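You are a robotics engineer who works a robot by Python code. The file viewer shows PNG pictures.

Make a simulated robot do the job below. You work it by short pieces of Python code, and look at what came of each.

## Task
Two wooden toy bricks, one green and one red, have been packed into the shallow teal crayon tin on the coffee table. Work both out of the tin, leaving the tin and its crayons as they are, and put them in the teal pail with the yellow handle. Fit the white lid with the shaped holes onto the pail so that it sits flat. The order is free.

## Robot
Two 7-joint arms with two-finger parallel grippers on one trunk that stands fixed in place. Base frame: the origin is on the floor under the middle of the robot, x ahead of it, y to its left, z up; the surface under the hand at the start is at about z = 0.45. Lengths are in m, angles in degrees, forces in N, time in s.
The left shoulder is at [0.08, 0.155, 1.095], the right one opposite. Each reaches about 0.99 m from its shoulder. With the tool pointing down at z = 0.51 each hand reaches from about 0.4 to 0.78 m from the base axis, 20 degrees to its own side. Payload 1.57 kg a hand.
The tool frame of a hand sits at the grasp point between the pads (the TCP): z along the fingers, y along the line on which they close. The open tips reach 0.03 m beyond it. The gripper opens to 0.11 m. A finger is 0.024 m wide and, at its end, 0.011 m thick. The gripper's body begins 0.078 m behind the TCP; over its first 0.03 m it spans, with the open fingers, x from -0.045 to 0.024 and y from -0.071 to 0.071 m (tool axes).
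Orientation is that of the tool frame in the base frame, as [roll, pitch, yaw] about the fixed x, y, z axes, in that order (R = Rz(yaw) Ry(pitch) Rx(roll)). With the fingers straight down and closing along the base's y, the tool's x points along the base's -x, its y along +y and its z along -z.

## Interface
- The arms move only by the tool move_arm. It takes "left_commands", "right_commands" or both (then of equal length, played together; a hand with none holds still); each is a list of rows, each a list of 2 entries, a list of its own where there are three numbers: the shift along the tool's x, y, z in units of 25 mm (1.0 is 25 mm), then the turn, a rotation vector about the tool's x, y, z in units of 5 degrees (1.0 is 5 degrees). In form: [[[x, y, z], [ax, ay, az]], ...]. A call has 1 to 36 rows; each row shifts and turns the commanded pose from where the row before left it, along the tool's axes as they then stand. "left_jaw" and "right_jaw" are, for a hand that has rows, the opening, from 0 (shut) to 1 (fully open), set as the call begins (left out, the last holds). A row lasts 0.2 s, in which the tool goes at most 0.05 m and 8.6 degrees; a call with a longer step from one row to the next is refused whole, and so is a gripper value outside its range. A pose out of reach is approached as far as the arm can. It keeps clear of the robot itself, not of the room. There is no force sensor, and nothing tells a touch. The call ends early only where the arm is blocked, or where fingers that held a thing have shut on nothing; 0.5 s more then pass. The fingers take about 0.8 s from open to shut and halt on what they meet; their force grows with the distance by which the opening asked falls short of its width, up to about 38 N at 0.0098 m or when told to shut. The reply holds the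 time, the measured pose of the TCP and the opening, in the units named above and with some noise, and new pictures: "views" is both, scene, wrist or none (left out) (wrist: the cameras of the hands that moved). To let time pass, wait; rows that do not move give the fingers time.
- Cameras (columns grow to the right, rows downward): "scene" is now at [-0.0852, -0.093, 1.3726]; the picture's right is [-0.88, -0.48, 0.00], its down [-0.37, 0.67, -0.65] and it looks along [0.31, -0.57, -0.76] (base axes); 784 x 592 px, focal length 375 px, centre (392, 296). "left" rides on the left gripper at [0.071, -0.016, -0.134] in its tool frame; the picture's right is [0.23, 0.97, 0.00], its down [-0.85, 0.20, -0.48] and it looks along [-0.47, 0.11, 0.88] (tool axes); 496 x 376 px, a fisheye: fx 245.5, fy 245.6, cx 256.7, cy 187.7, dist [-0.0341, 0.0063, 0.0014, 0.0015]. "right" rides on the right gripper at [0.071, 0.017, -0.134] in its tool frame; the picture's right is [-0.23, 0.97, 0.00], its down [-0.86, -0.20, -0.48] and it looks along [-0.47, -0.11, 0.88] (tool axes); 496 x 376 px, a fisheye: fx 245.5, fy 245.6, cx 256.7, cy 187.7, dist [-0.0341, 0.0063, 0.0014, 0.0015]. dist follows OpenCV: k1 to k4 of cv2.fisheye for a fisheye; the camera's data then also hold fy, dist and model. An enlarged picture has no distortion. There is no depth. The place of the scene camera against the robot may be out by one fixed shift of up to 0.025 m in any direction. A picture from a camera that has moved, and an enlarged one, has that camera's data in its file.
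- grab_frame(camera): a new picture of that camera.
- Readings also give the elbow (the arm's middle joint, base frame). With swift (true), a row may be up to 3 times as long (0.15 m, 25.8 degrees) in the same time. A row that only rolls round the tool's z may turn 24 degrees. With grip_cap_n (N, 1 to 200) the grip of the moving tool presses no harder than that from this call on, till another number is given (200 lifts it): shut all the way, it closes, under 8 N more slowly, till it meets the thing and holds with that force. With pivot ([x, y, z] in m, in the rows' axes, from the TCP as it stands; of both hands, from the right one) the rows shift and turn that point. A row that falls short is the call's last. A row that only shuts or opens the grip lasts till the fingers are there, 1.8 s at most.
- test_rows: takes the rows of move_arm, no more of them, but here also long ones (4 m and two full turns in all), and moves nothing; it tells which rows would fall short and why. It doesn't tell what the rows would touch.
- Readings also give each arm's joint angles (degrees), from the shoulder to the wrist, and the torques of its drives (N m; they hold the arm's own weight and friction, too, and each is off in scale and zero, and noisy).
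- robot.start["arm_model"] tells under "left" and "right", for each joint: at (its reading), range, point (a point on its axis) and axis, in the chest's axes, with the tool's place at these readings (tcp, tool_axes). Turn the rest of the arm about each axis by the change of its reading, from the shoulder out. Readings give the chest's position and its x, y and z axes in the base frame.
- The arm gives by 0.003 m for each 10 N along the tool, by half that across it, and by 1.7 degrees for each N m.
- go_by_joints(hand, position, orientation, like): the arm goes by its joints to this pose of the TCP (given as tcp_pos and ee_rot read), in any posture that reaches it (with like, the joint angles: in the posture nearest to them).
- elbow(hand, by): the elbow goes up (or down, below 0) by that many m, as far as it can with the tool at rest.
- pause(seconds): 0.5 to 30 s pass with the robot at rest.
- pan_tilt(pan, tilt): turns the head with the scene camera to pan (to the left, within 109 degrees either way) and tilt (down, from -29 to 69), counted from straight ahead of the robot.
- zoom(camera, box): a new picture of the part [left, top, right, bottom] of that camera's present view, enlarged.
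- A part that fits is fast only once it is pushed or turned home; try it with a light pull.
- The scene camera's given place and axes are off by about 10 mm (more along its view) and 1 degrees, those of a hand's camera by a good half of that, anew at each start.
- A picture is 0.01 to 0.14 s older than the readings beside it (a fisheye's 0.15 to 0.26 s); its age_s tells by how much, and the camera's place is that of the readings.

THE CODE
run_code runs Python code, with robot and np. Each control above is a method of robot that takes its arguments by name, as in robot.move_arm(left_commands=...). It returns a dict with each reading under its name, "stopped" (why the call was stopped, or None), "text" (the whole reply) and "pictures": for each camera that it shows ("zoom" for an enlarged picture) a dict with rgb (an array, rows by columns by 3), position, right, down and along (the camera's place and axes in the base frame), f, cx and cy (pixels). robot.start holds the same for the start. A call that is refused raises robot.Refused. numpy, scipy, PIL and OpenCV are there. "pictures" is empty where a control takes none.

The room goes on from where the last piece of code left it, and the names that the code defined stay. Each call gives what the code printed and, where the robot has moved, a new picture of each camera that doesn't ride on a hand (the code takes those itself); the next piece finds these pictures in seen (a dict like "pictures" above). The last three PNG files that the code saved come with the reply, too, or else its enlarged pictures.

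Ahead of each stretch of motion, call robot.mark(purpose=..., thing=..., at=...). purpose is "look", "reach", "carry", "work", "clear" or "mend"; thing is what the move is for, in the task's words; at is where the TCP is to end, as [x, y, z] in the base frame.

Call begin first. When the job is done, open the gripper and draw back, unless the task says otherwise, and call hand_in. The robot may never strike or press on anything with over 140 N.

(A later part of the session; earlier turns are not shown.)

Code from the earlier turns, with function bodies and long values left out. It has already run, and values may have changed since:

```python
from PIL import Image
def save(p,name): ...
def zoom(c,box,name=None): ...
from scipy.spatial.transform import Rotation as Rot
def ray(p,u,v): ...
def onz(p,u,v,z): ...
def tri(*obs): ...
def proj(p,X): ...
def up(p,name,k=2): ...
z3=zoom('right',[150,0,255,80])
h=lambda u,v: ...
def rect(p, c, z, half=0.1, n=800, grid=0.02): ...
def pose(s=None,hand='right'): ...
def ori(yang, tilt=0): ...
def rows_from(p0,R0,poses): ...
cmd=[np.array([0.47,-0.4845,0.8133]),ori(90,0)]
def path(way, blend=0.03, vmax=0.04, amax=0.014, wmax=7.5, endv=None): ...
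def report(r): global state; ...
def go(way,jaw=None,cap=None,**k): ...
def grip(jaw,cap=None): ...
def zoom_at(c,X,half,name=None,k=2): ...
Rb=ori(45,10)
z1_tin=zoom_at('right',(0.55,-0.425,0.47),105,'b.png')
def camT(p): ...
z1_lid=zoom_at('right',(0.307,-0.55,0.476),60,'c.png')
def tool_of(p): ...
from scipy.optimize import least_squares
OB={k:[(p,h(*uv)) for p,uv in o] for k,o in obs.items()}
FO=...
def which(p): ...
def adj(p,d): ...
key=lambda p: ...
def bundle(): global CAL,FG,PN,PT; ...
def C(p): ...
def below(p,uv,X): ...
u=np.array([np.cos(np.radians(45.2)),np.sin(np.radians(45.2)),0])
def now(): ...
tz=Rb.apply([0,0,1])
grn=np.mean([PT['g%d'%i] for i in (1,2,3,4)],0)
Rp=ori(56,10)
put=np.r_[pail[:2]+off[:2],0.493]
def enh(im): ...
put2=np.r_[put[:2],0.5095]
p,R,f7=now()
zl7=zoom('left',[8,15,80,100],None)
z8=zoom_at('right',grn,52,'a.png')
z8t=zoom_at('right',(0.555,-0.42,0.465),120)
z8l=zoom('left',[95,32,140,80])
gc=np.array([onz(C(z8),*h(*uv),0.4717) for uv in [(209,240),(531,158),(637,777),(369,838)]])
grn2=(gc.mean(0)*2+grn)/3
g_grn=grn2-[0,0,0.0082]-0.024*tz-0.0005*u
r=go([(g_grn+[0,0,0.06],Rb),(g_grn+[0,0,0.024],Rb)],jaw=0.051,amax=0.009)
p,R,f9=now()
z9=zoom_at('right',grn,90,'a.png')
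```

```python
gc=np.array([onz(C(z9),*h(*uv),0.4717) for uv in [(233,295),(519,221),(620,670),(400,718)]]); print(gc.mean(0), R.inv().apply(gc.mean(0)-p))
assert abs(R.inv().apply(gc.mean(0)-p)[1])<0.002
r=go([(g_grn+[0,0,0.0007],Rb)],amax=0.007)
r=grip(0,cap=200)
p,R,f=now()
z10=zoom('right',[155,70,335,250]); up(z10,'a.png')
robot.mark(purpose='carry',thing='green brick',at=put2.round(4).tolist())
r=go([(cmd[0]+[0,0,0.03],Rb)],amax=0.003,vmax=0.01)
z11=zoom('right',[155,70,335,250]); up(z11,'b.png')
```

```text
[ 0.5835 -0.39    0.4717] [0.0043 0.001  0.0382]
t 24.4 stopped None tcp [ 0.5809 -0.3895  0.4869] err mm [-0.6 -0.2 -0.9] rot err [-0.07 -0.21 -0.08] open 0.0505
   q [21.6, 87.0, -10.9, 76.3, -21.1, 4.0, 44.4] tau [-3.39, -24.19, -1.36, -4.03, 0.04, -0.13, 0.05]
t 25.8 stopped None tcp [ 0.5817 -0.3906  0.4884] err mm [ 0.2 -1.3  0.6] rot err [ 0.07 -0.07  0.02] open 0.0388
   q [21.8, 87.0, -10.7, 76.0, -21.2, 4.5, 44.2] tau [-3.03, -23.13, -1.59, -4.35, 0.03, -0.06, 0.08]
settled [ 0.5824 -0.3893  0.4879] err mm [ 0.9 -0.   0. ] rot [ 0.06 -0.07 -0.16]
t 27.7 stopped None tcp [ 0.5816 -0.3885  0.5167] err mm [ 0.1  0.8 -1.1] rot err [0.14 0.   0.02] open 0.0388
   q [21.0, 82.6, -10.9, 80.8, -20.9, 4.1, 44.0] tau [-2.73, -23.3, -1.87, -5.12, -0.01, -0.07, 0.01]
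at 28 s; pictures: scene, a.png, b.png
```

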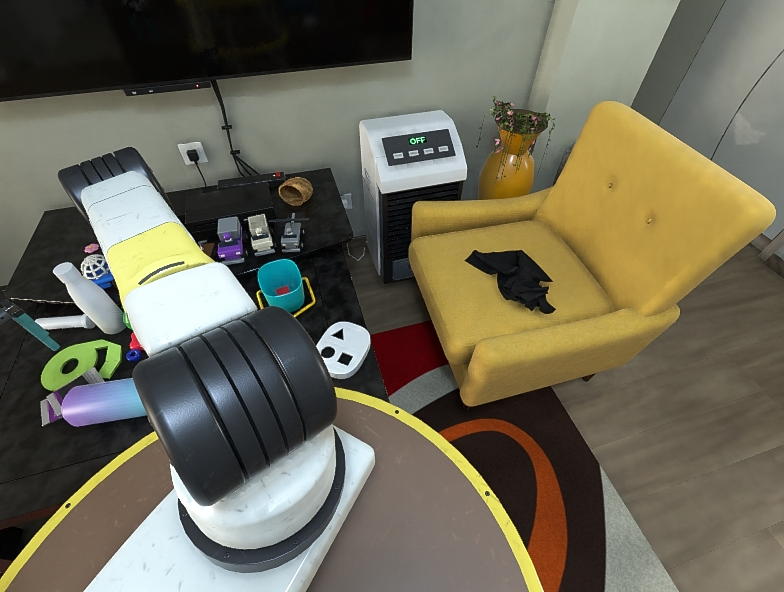

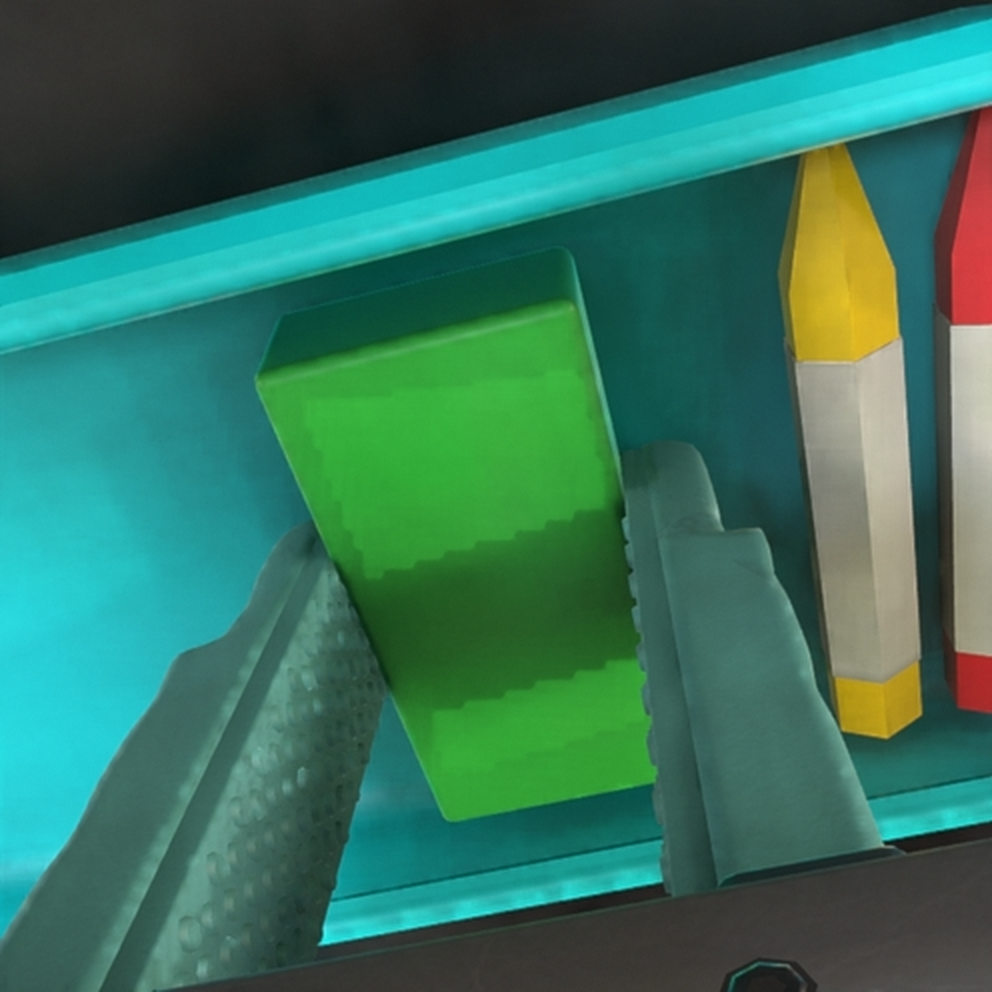

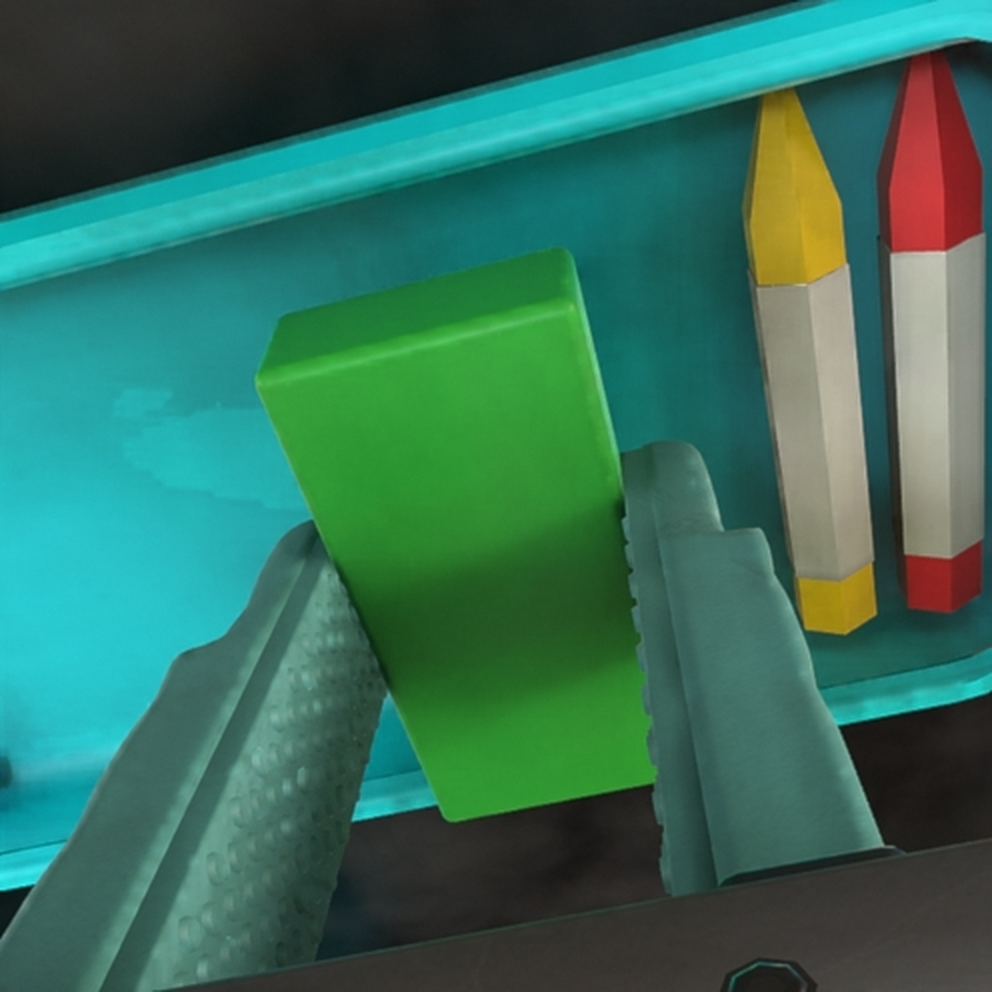

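```python
put2=np.r_[put[:2],0.5075]
robot.mark(purpose='carry',thing='green brick',at=put2.round(4).tolist())
r=go([(np.r_[cmd[0][:2],0.625],Rb),(np.r_[put[:2],0.645],Rp),(np.r_[put[:2],0.605],Rp)],blend=0.06,amax=0.007,vmax=0.03)
p,R,f12=now(); up(f12,'a.png')
z12=zoom('right',[145,30,335,230])
zl12=zoom('left',[8,15,80,100],None); up(zl12,'c.png')
Image.fromarray(np.hstack([enh(rect(C(z12),(0.586,-0.622),0.472,0.1,600)),rect(C(z12),(0.586,-0.622),0.558,0.1,600)])).save('b.png')
```

```text
t 31.8 stopped None tcp [ 0.5826 -0.621   0.6042] err mm [ 0.1 -1.3 -0.8] rot err [-0.17 -0.25  0.3 ] open 0.0388
   q [51.8, 79.0, 12.9, 57.3, -31.0, 30.0, 7.0] tau [-2.36, -25.54, 2.78, -7.63, -0.02, -0.12, 0.02]
settled [ 0.5809 -0.6205  0.6036] err mm [-1.7 -0.9 -1.4] rot [-0.22 -0.38  0.28]
at 32 s; pictures: scene, a.png, c.png, b.png
```

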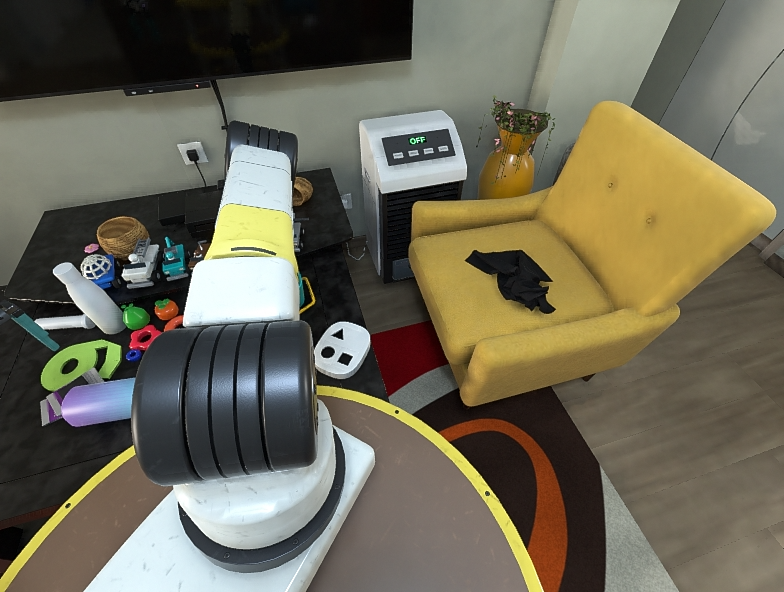

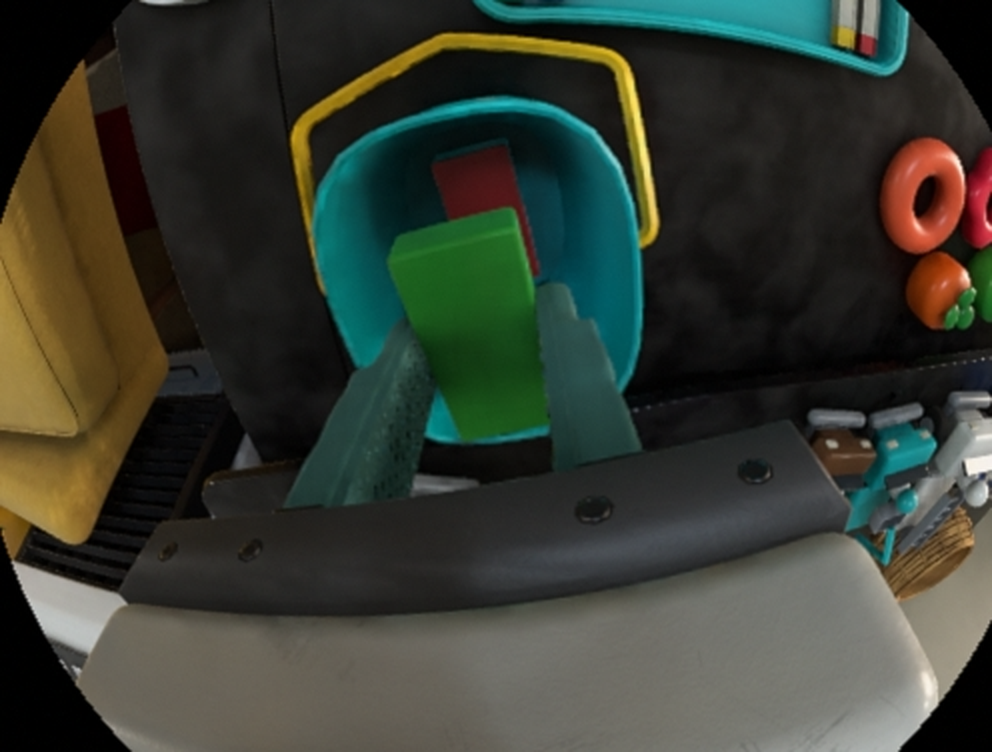

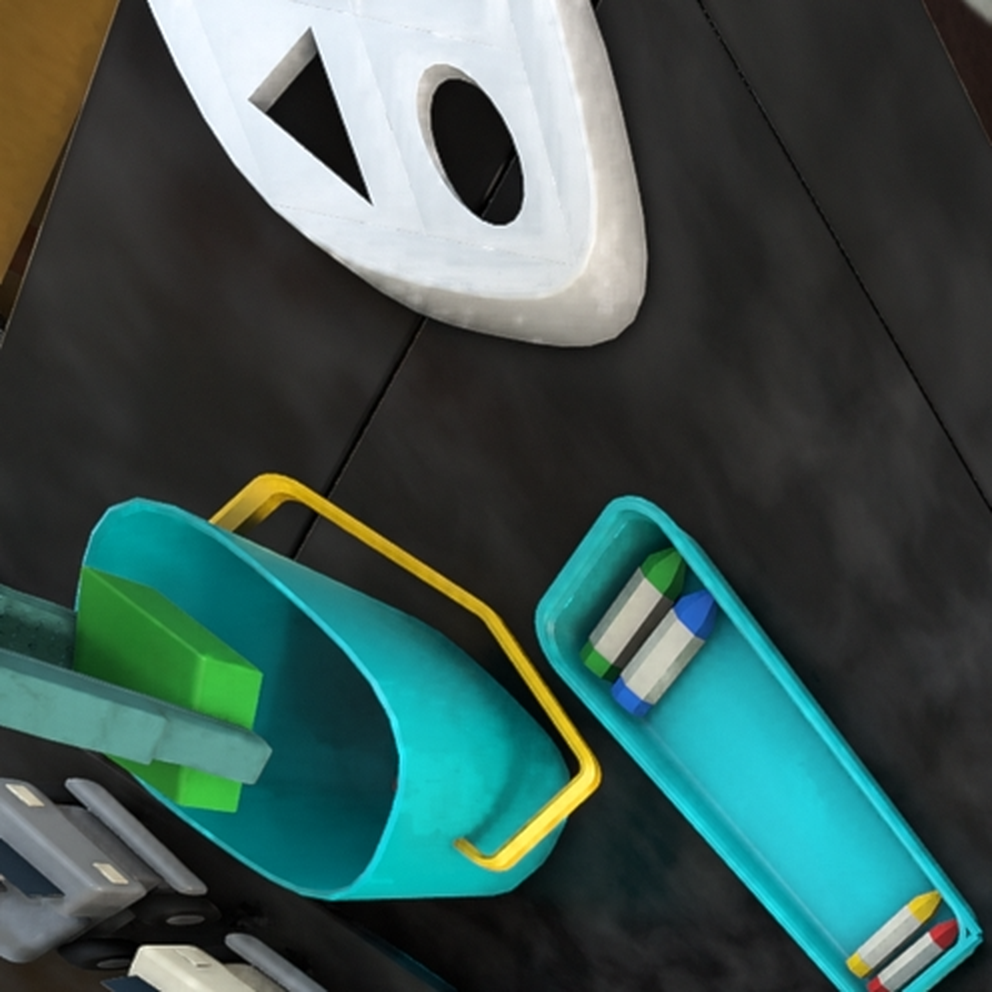

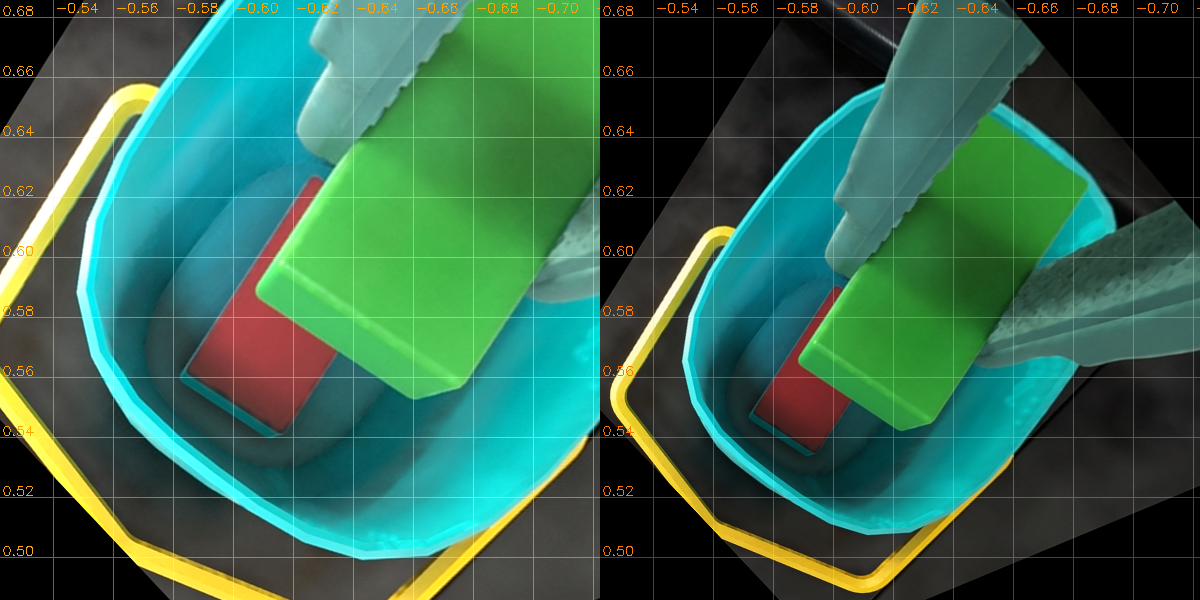

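```python
put2=np.r_[put[:2],0.508]
r=go([(put2,Rp)],amax=0.007,vmax=0.025)
robot.mark(purpose='clear',thing='green brick',at=[round(put[0],4),round(put[1],4),0.62])
r=grip(0.051)
p,R,f13=now(); z13=zoom('right',[60,40,400,270])
r=go([(np.r_[put[:2],0.62],Rp)],amax=0.012)
p,R,f14=now(); 
z14=zoom('right',[145,30,335,230]); up(z14,'a.png')
zl14=zoom('left',[8,15,80,100],None); up(zl14,'c.png')
Image.fromarray(np.hstack([rect(C(z3),(0.315,-0.547),0.478,0.1,700),rect(C(z1_lid),(0.315,-0.547),0.478,0.1,700)])).save('b.png')
```

```text
t 33.7 stopped None tcp [ 0.5841 -0.6198  0.5078] err mm [ 1.6 -0.1 -0.2] rot err [ 0.05 -0.28  0.34] open 0.0388
   q [51.1, 96.3, 15.0, 35.1, -29.5, 34.1, 0.6] tau [-2.19, -24.24, 1.48, -8.12, 0.07, -0.11, 0.0]
t 34.4 stopped None tcp [ 0.5843 -0.6196  0.5074] err mm [ 1.8  0.1 -0.6] rot err [ 0.11 -0.19  0.33] open 0.0508
   q [51.1, 96.4, 15.0, 34.8, -29.5, 34.4, 0.5] tau [-2.35, -25.37, 1.81, -7.31, -0.01, -0.12, -0.06]
settled [ 0.5821 -0.6213  0.5074] err mm [-0.4 -1.7 -0.6] rot [-0.07 -0.18  0.18]
t 36.1 stopped None tcp [ 0.5822 -0.6199  0.6185] err mm [-0.3 -0.2 -1.5] rot err [ 0.05 -0.28  0.34] open 0.0508
   q [51.9, 76.9, 13.2, 59.3, -31.5, 30.4, 7.8] tau [-2.54, -25.17, 2.22, -7.68, 0.11, -0.1, 0.02]
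settled [ 0.583  -0.6211  0.6199] err mm [ 0.4 -1.4 -0.1] rot [-0.18 -0.33  0.19]
at 36 s; pictures: scene, a.png, c.png, b.png
```

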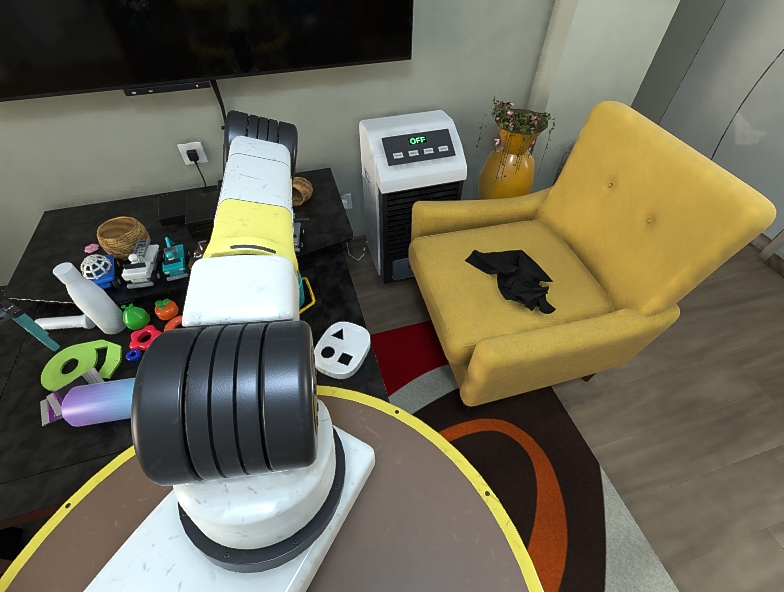

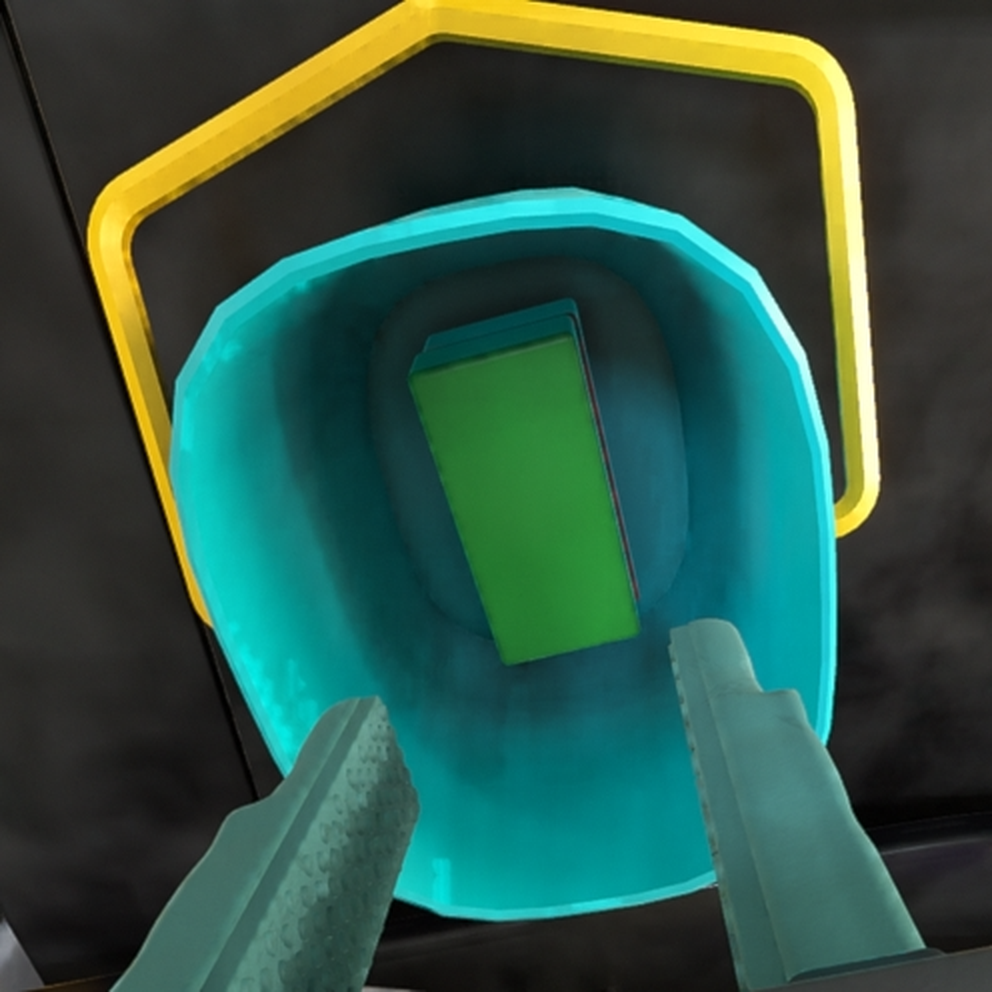

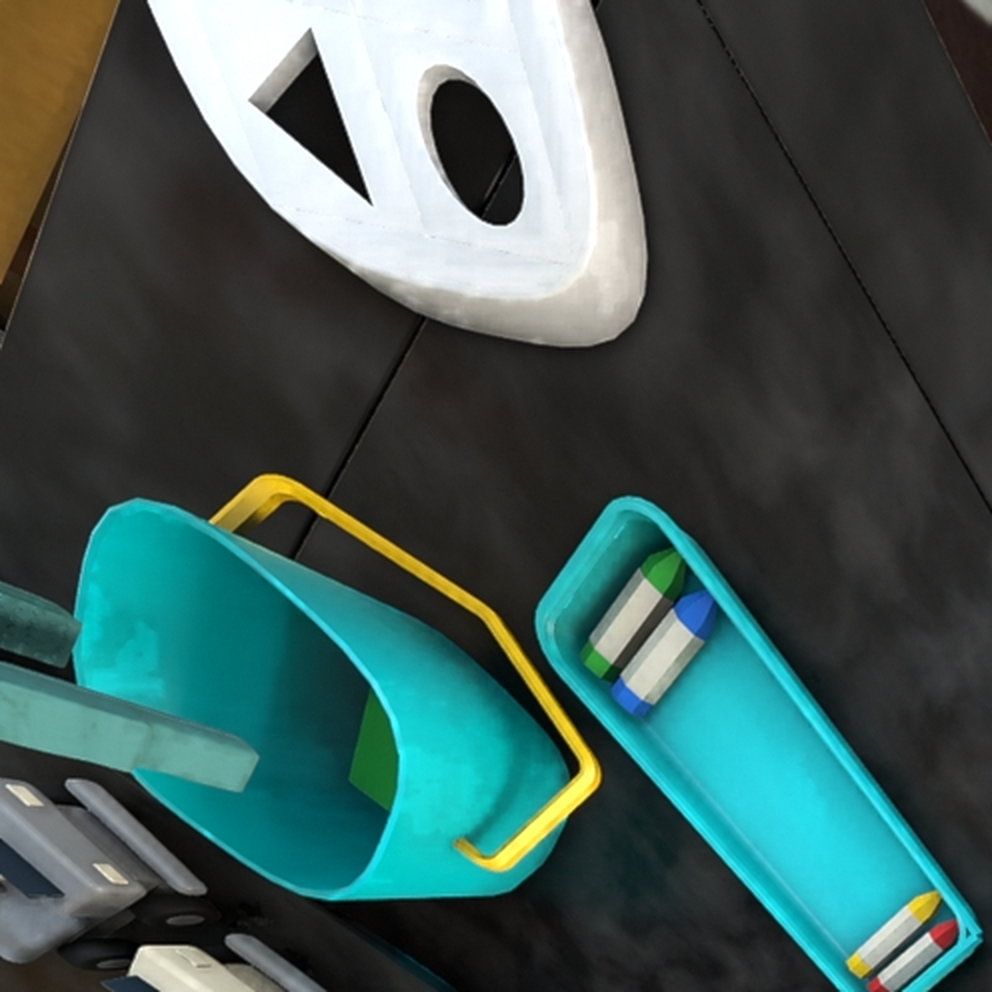

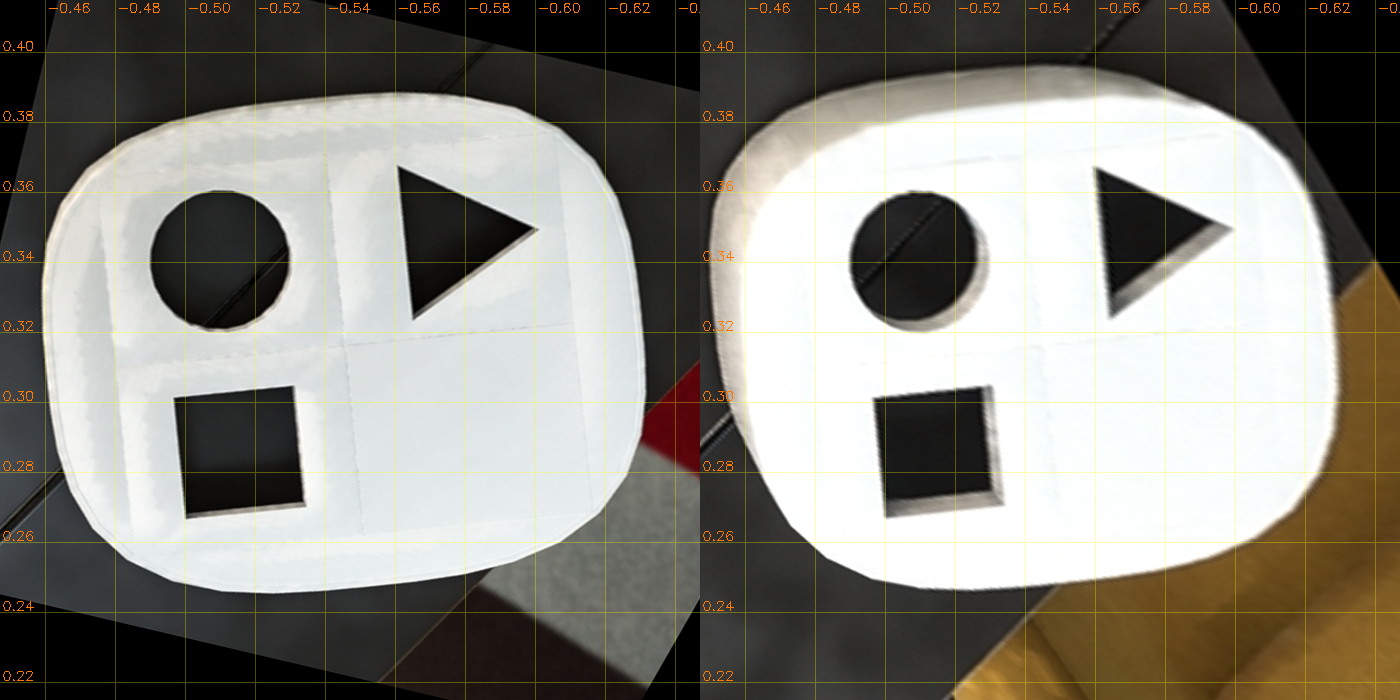

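```python
cmd[1]=Rot.from_rotvec(np.radians([-0.05,-0.26,0.25]))*cmd[1]; cmd[0]=cmd[0]+[0.0002,-0.0007,-0.0007]
Rl=ori(5.7,0); g_lid=np.array([0.3136,-0.5129,0.489])
way=[((0.44,-0.565,0.63),ori(30,5)),(np.r_[g_lid[:2],0.60],Rl),(np.r_[g_lid[:2],0.535],Rl)]
print(robot.test_rows(right_commands=rows_from(cmd[0],cmd[1],way+[(g_lid,Rl),(g_lid+[0,0,0.15],Rl),((0.557,-0.605,0.64),ori(56,0)),((0.557,-0.605,0.56),ori(56,0))]))['text'])
robot.mark(purpose='reach',thing='white lid',at=g_lid.round(4).tolist())
r=go(way,jaw=0.039,blend=0.06,amax=0.01,vmax=0.038)
p,R,f15=now(); up(f15,'a.png')
z15=zoom('right',[120,70,370,270]); up(z15,'b.png')
Image.fromarray(rect(C(z15),(0.315,-0.547),0.478,0.1,800)).save('c.png')
```

```text
every row is in reach
t 39.2 stopped None tcp [ 0.314  -0.5121  0.5361] err mm [0.4 0.8 1.1] rot err [ 0.09  0.11 -0.1 ] open 0.0387
   q [55.4, 72.5, -5.5, 100.9, -13.2, -1.2, 41.0] tau [-1.7, -21.63, -1.07, -0.98, 0.09, -0.02, -0.05]
settled [ 0.3143 -0.5124  0.5367] err mm [0.7 0.5 1.7] rot [ 0.    0.16 -0.31]
at 39 s; pictures: scene, a.png, b.png, c.png
```

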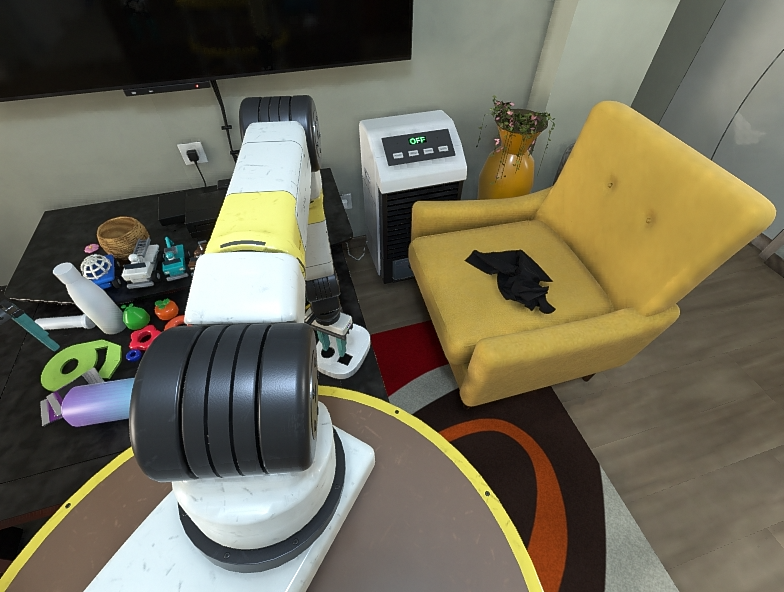

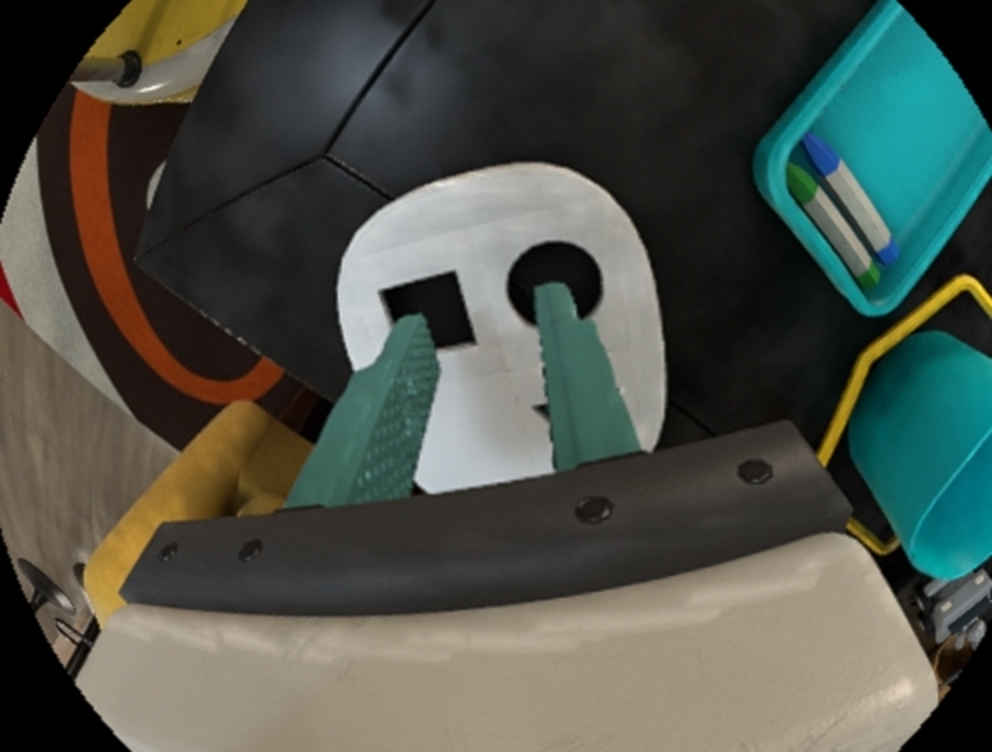

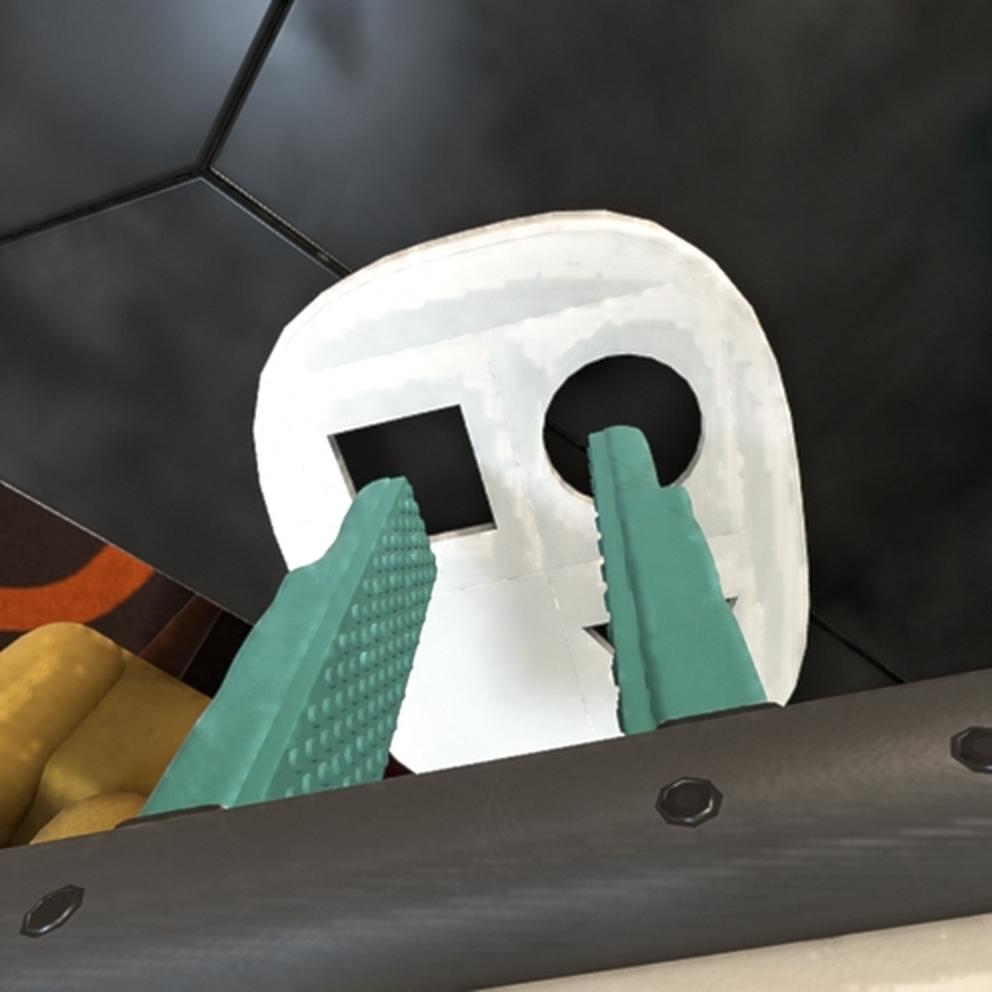

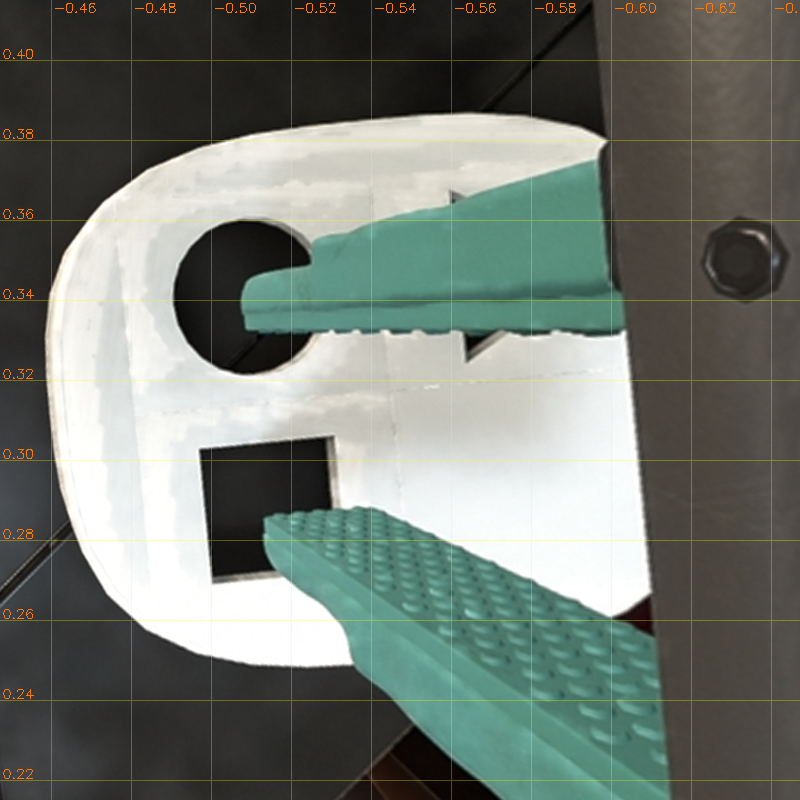

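```python
for k,uv in {'s2':(327,435),'s3':(459,404),'s4':(497,529),'t1':(583,628),'t3':(738,597),'j':(203,171)}.items():
    print(k,proj(C(z15),PT[k])[0]-h(*uv)); OB[k].append((z15,h(*uv)))
def bundle(verbose=True):
    global CAL,PN,PT,FG
    names=list(OB); X0=np.array([tri(*[(C(p),*uv) for p,uv in OB[k]])[0] for k in names])
    keys=sorted({key(p) for k in names for p,_ in OB[k] if which(p)==0})
    n=len(keys)
    def un(x): return x[:18].reshape(3,6),x[18:20],x[20:20+6*n].reshape(n,6),x[20+6*n:].reshape(-1,3)
    def res(x,verbose=False):
        C,F,N,X=un(x); r=[]; cache={}
        for k,Xk in zip(names,X):
            e=[]
            for p,uv in OB[k]:
                if id(p) not in cache:
                    w=which(p); cache[id(p)]=adj(p,C[w]+(N[keys.index(key(p))] if w==0 else 0))
                e.append((proj(cache[id(p)],Xk)[0]-uv)); r.append(e[-1]/(1.5 if k[0] in 'rgjp' else 0.6))
            if verbose: print(k,Xk,np.round([np.linalg.norm(a) for a in e],1))
        for p,uv,y,s in FO:
            pt,Rt=tool_of(p); e=proj(adj(p,C[0]),pt+Rt.apply([s*F[0],y,F[1]]))[0]-uv; r.append(e/4)
        for g in ('r','g','st'):
            zz=np.array([Xk[2] for k,Xk in zip(names,X) if k[0] in g and len(k)==2]); r.append((zz-zz.mean())/0.0005)
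        r.append((F-[0.011,0.03])/[0.003,0.001])
        r+= [C[0]/([.006]*3+[.008]*3),C[1]/([.006]*3+[.008]*3),C[2]/([.015]*3+[.015]*3),(N/([.0008]*3+[.0016]*3)).ravel()]
        return np.concatenate(r)
    s=least_squares(res,np.r_[CAL.ravel(),0.011,0.03,np.zeros(6*n),X0.ravel()],x_scale=0.001,loss='soft_l1',f_scale=2)
    CAL,FG,N,X=un(s.x); PN=dict(zip(keys,N)); PT=dict(zip(names,X)); res(s.x,verbose)
    sd=np.sqrt(np.diag(np.linalg.inv(s.jac.T@s.jac)))
    print('cost',s.cost,'\n',CAL,FG,'\nsd',sd[:6],sd[20+6*n:23+6*n],'\n',N)
bundle()
zs15=zoom('scene',[305,312,385,387],'a.png')
z15p=zoom('right',[410,130,496,300]); up(z15p,'b.png')
Image.fromarray(np.hstack([rect(C(z3),(0.315,-0.547),PT['s3'][2],0.1,700),rect(C(z15),(0.315,-0.547),PT['s3'][2],0.1,700)])).save('c.png')
```

```text
s2 [-4.6422  0.3658]
s3 [-3.0788 -0.2329]
s4 [-2.4567  0.2859]
t1 [-1.7507  1.3287]
t3 [-0.4411  1.223 ]
j [-4.9002 -2.2648]
r1 [ 0.4905 -0.4303  0.4698] [0.2 0.3 0.6 0.7]
r2 [ 0.5178 -0.4025  0.4698] [1.  0.2 1.2 0.9]
r4 [ 0.5464 -0.4862  0.4697] [0.5 0.4 1.  0.4]
g1 [ 0.5424 -0.3781  0.4701] [0.2 0.4 0.6 0.4]
g3 [ 0.6261 -0.4055  0.4701] [1.1 0.9 1.1]
g4 [ 0.5984 -0.4338  0.4701] [2.5 0.8 1.  0.7]
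t1 [ 0.3241 -0.5662  0.4751] [0.1 0.6 0.3 0.4 0.1]
t2 [ 0.3498 -0.6018  0.4752] [0.3 0.3 0.3 0.4]
t3 [ 0.368  -0.5618  0.4753] [0.4 0.4 0.1 0.1 0.4]
s1 [ 0.2705 -0.5354  0.475 ] [0.2 0.7 0.1]
s2 [ 0.2672 -0.5011  0.4753] [0.5 0.6 0.1 0.6]
s3 [ 0.3017 -0.4976  0.4753] [0.1 0.3 0.1 0. ]
s4 [ 0.3052 -0.532   0.4752] [0.2 0.2 0.2 0.3]
j [ 0.2455 -0.4396  0.4454] [0.3 0.3 0.5]
r3 [ 0.5743 -0.4585  0.4697] [0.3 0.6 0.4]
g2 [ 0.5702 -0.3504  0.4703] [0.3 1.2]
cost 18.42440605085791 
 [[ 0.0086  0.0006  0.0089 -0.0034  0.0013  0.0015]
 [-0.0037 -0.0033  0.0079 -0.0138  0.0036  0.0012]
 [ 0.0046 -0.001  -0.0074  0.0089  0.0038  0.0022]] [0.0116 0.0298] 
sd [0.0006 0.0008 0.0011 0.0032 0.0033 0.0028] [0.0007 0.0008 0.002 ] 
 [[-0.0004  0.0004 -0.0012 -0.0002 -0.0003 -0.0002]
 [-0.0004 -0.0004 -0.      0.0002 -0.0009  0.0004]
 [ 0.0007 -0.0003  0.0007  0.      0.0009 -0.0002]
 [ 0.0001  0.      0.0002  0.0001  0.0002 -0.0004]]
at 39 s; pictures: a.png, b.png, c.png
```

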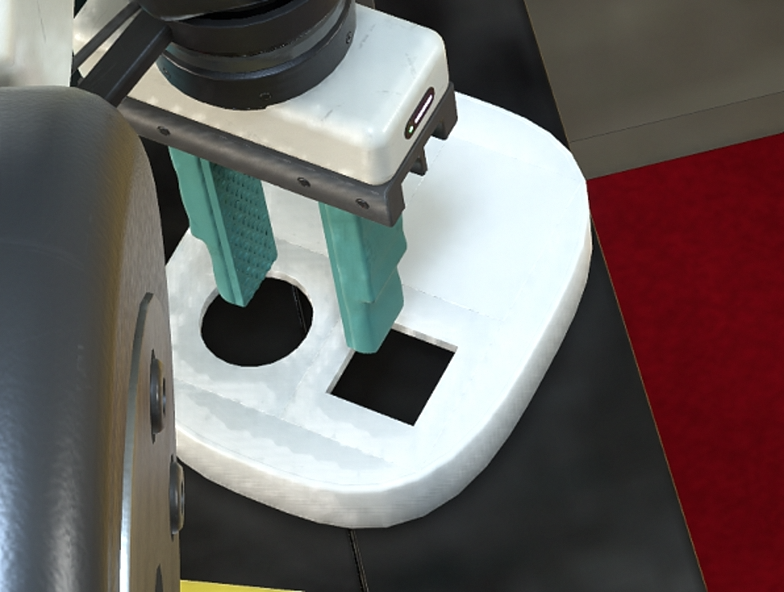

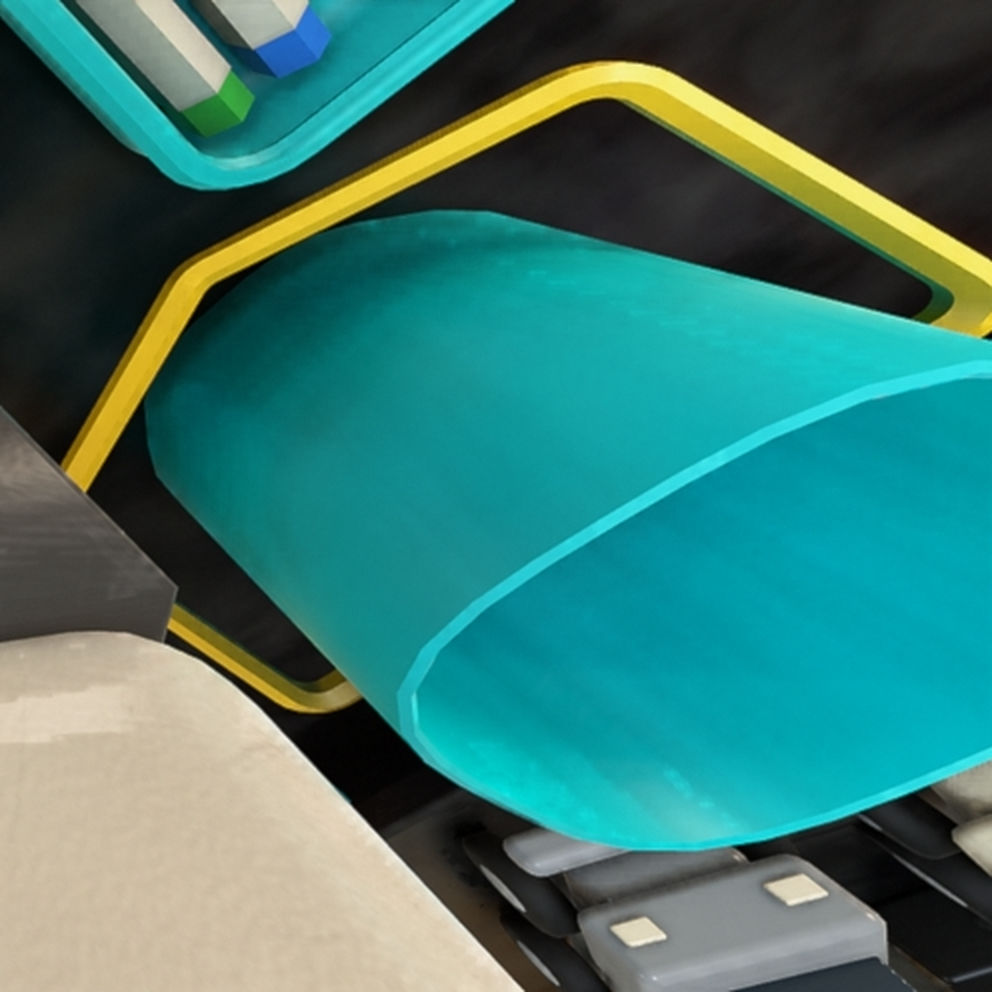

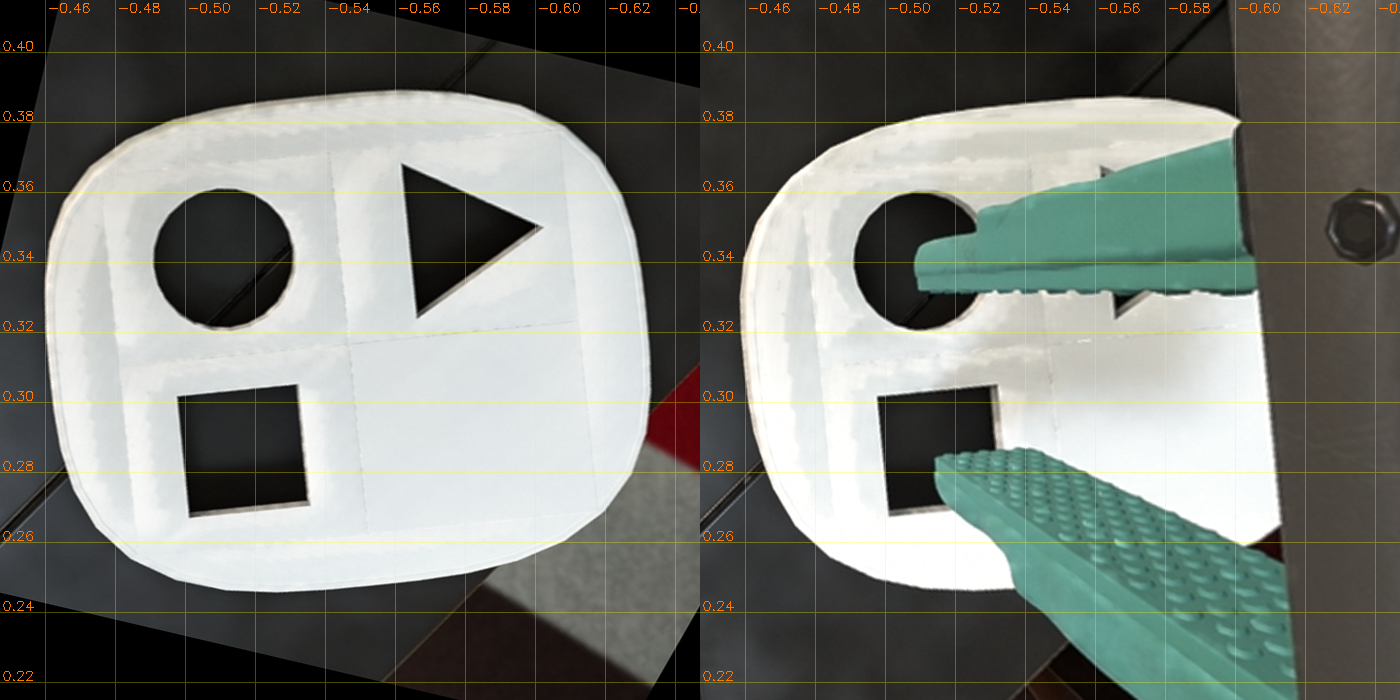

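```python
g_lid=np.array([0.3140,-0.5141,0.4865])
robot.mark(purpose='reach',thing='white lid',at=g_lid.round(4).tolist())
r=go([(g_lid+[0,0,0.025],Rl),(g_lid,Rl)],amax=0.004,vmax=0.012)
p,R,f=now()
assert abs(p[2]-g_lid[2])<0.004 and r['stopped'] is None
z16=zoom('right',[120,70,370,270]); up(z16,'a.png')
r=grip(0)
p,R,f=now()
z17=zoom('right',[120,70,370,270]); up(z17,'b.png')
zs17=zoom('scene',[305,312,385,387],'c.png')
```

```text
t 41.1 stopped None tcp [ 0.3146 -0.513   0.487 ] err mm [0.6 1.1 0.5] rot err [ 0.09  0.11 -0.1 ] open 0.0387
   q [56.2, 79.5, -5.4, 93.9, -12.8, -1.2, 40.6] tau [-2.22, -21.46, -0.98, -0.72, 0.08, -0.05, -0.04]
settled [ 0.3123 -0.5121  0.4879] err mm [-1.7  2.   1.4] rot [-0.04  0.17 -0.24]
t 41.9 stopped None tcp [ 0.3147 -0.5126  0.4872] err mm [0.7 1.5 0.7] rot err [ 0.08  0.21 -0.1 ] open 0.02
   q [56.1, 79.5, -5.3, 93.9, -12.8, -1.1, 40.6] tau [-1.7, -20.87, -0.83, -0.97, 0.02, 0.02, -0.02]
settled [ 0.3124 -0.5117  0.488 ] err mm [-1.6  2.4  1.5] rot [ 0.02  0.21 -0.24]
at 42 s; pictures: scene, a.png, b.png, c.png
```

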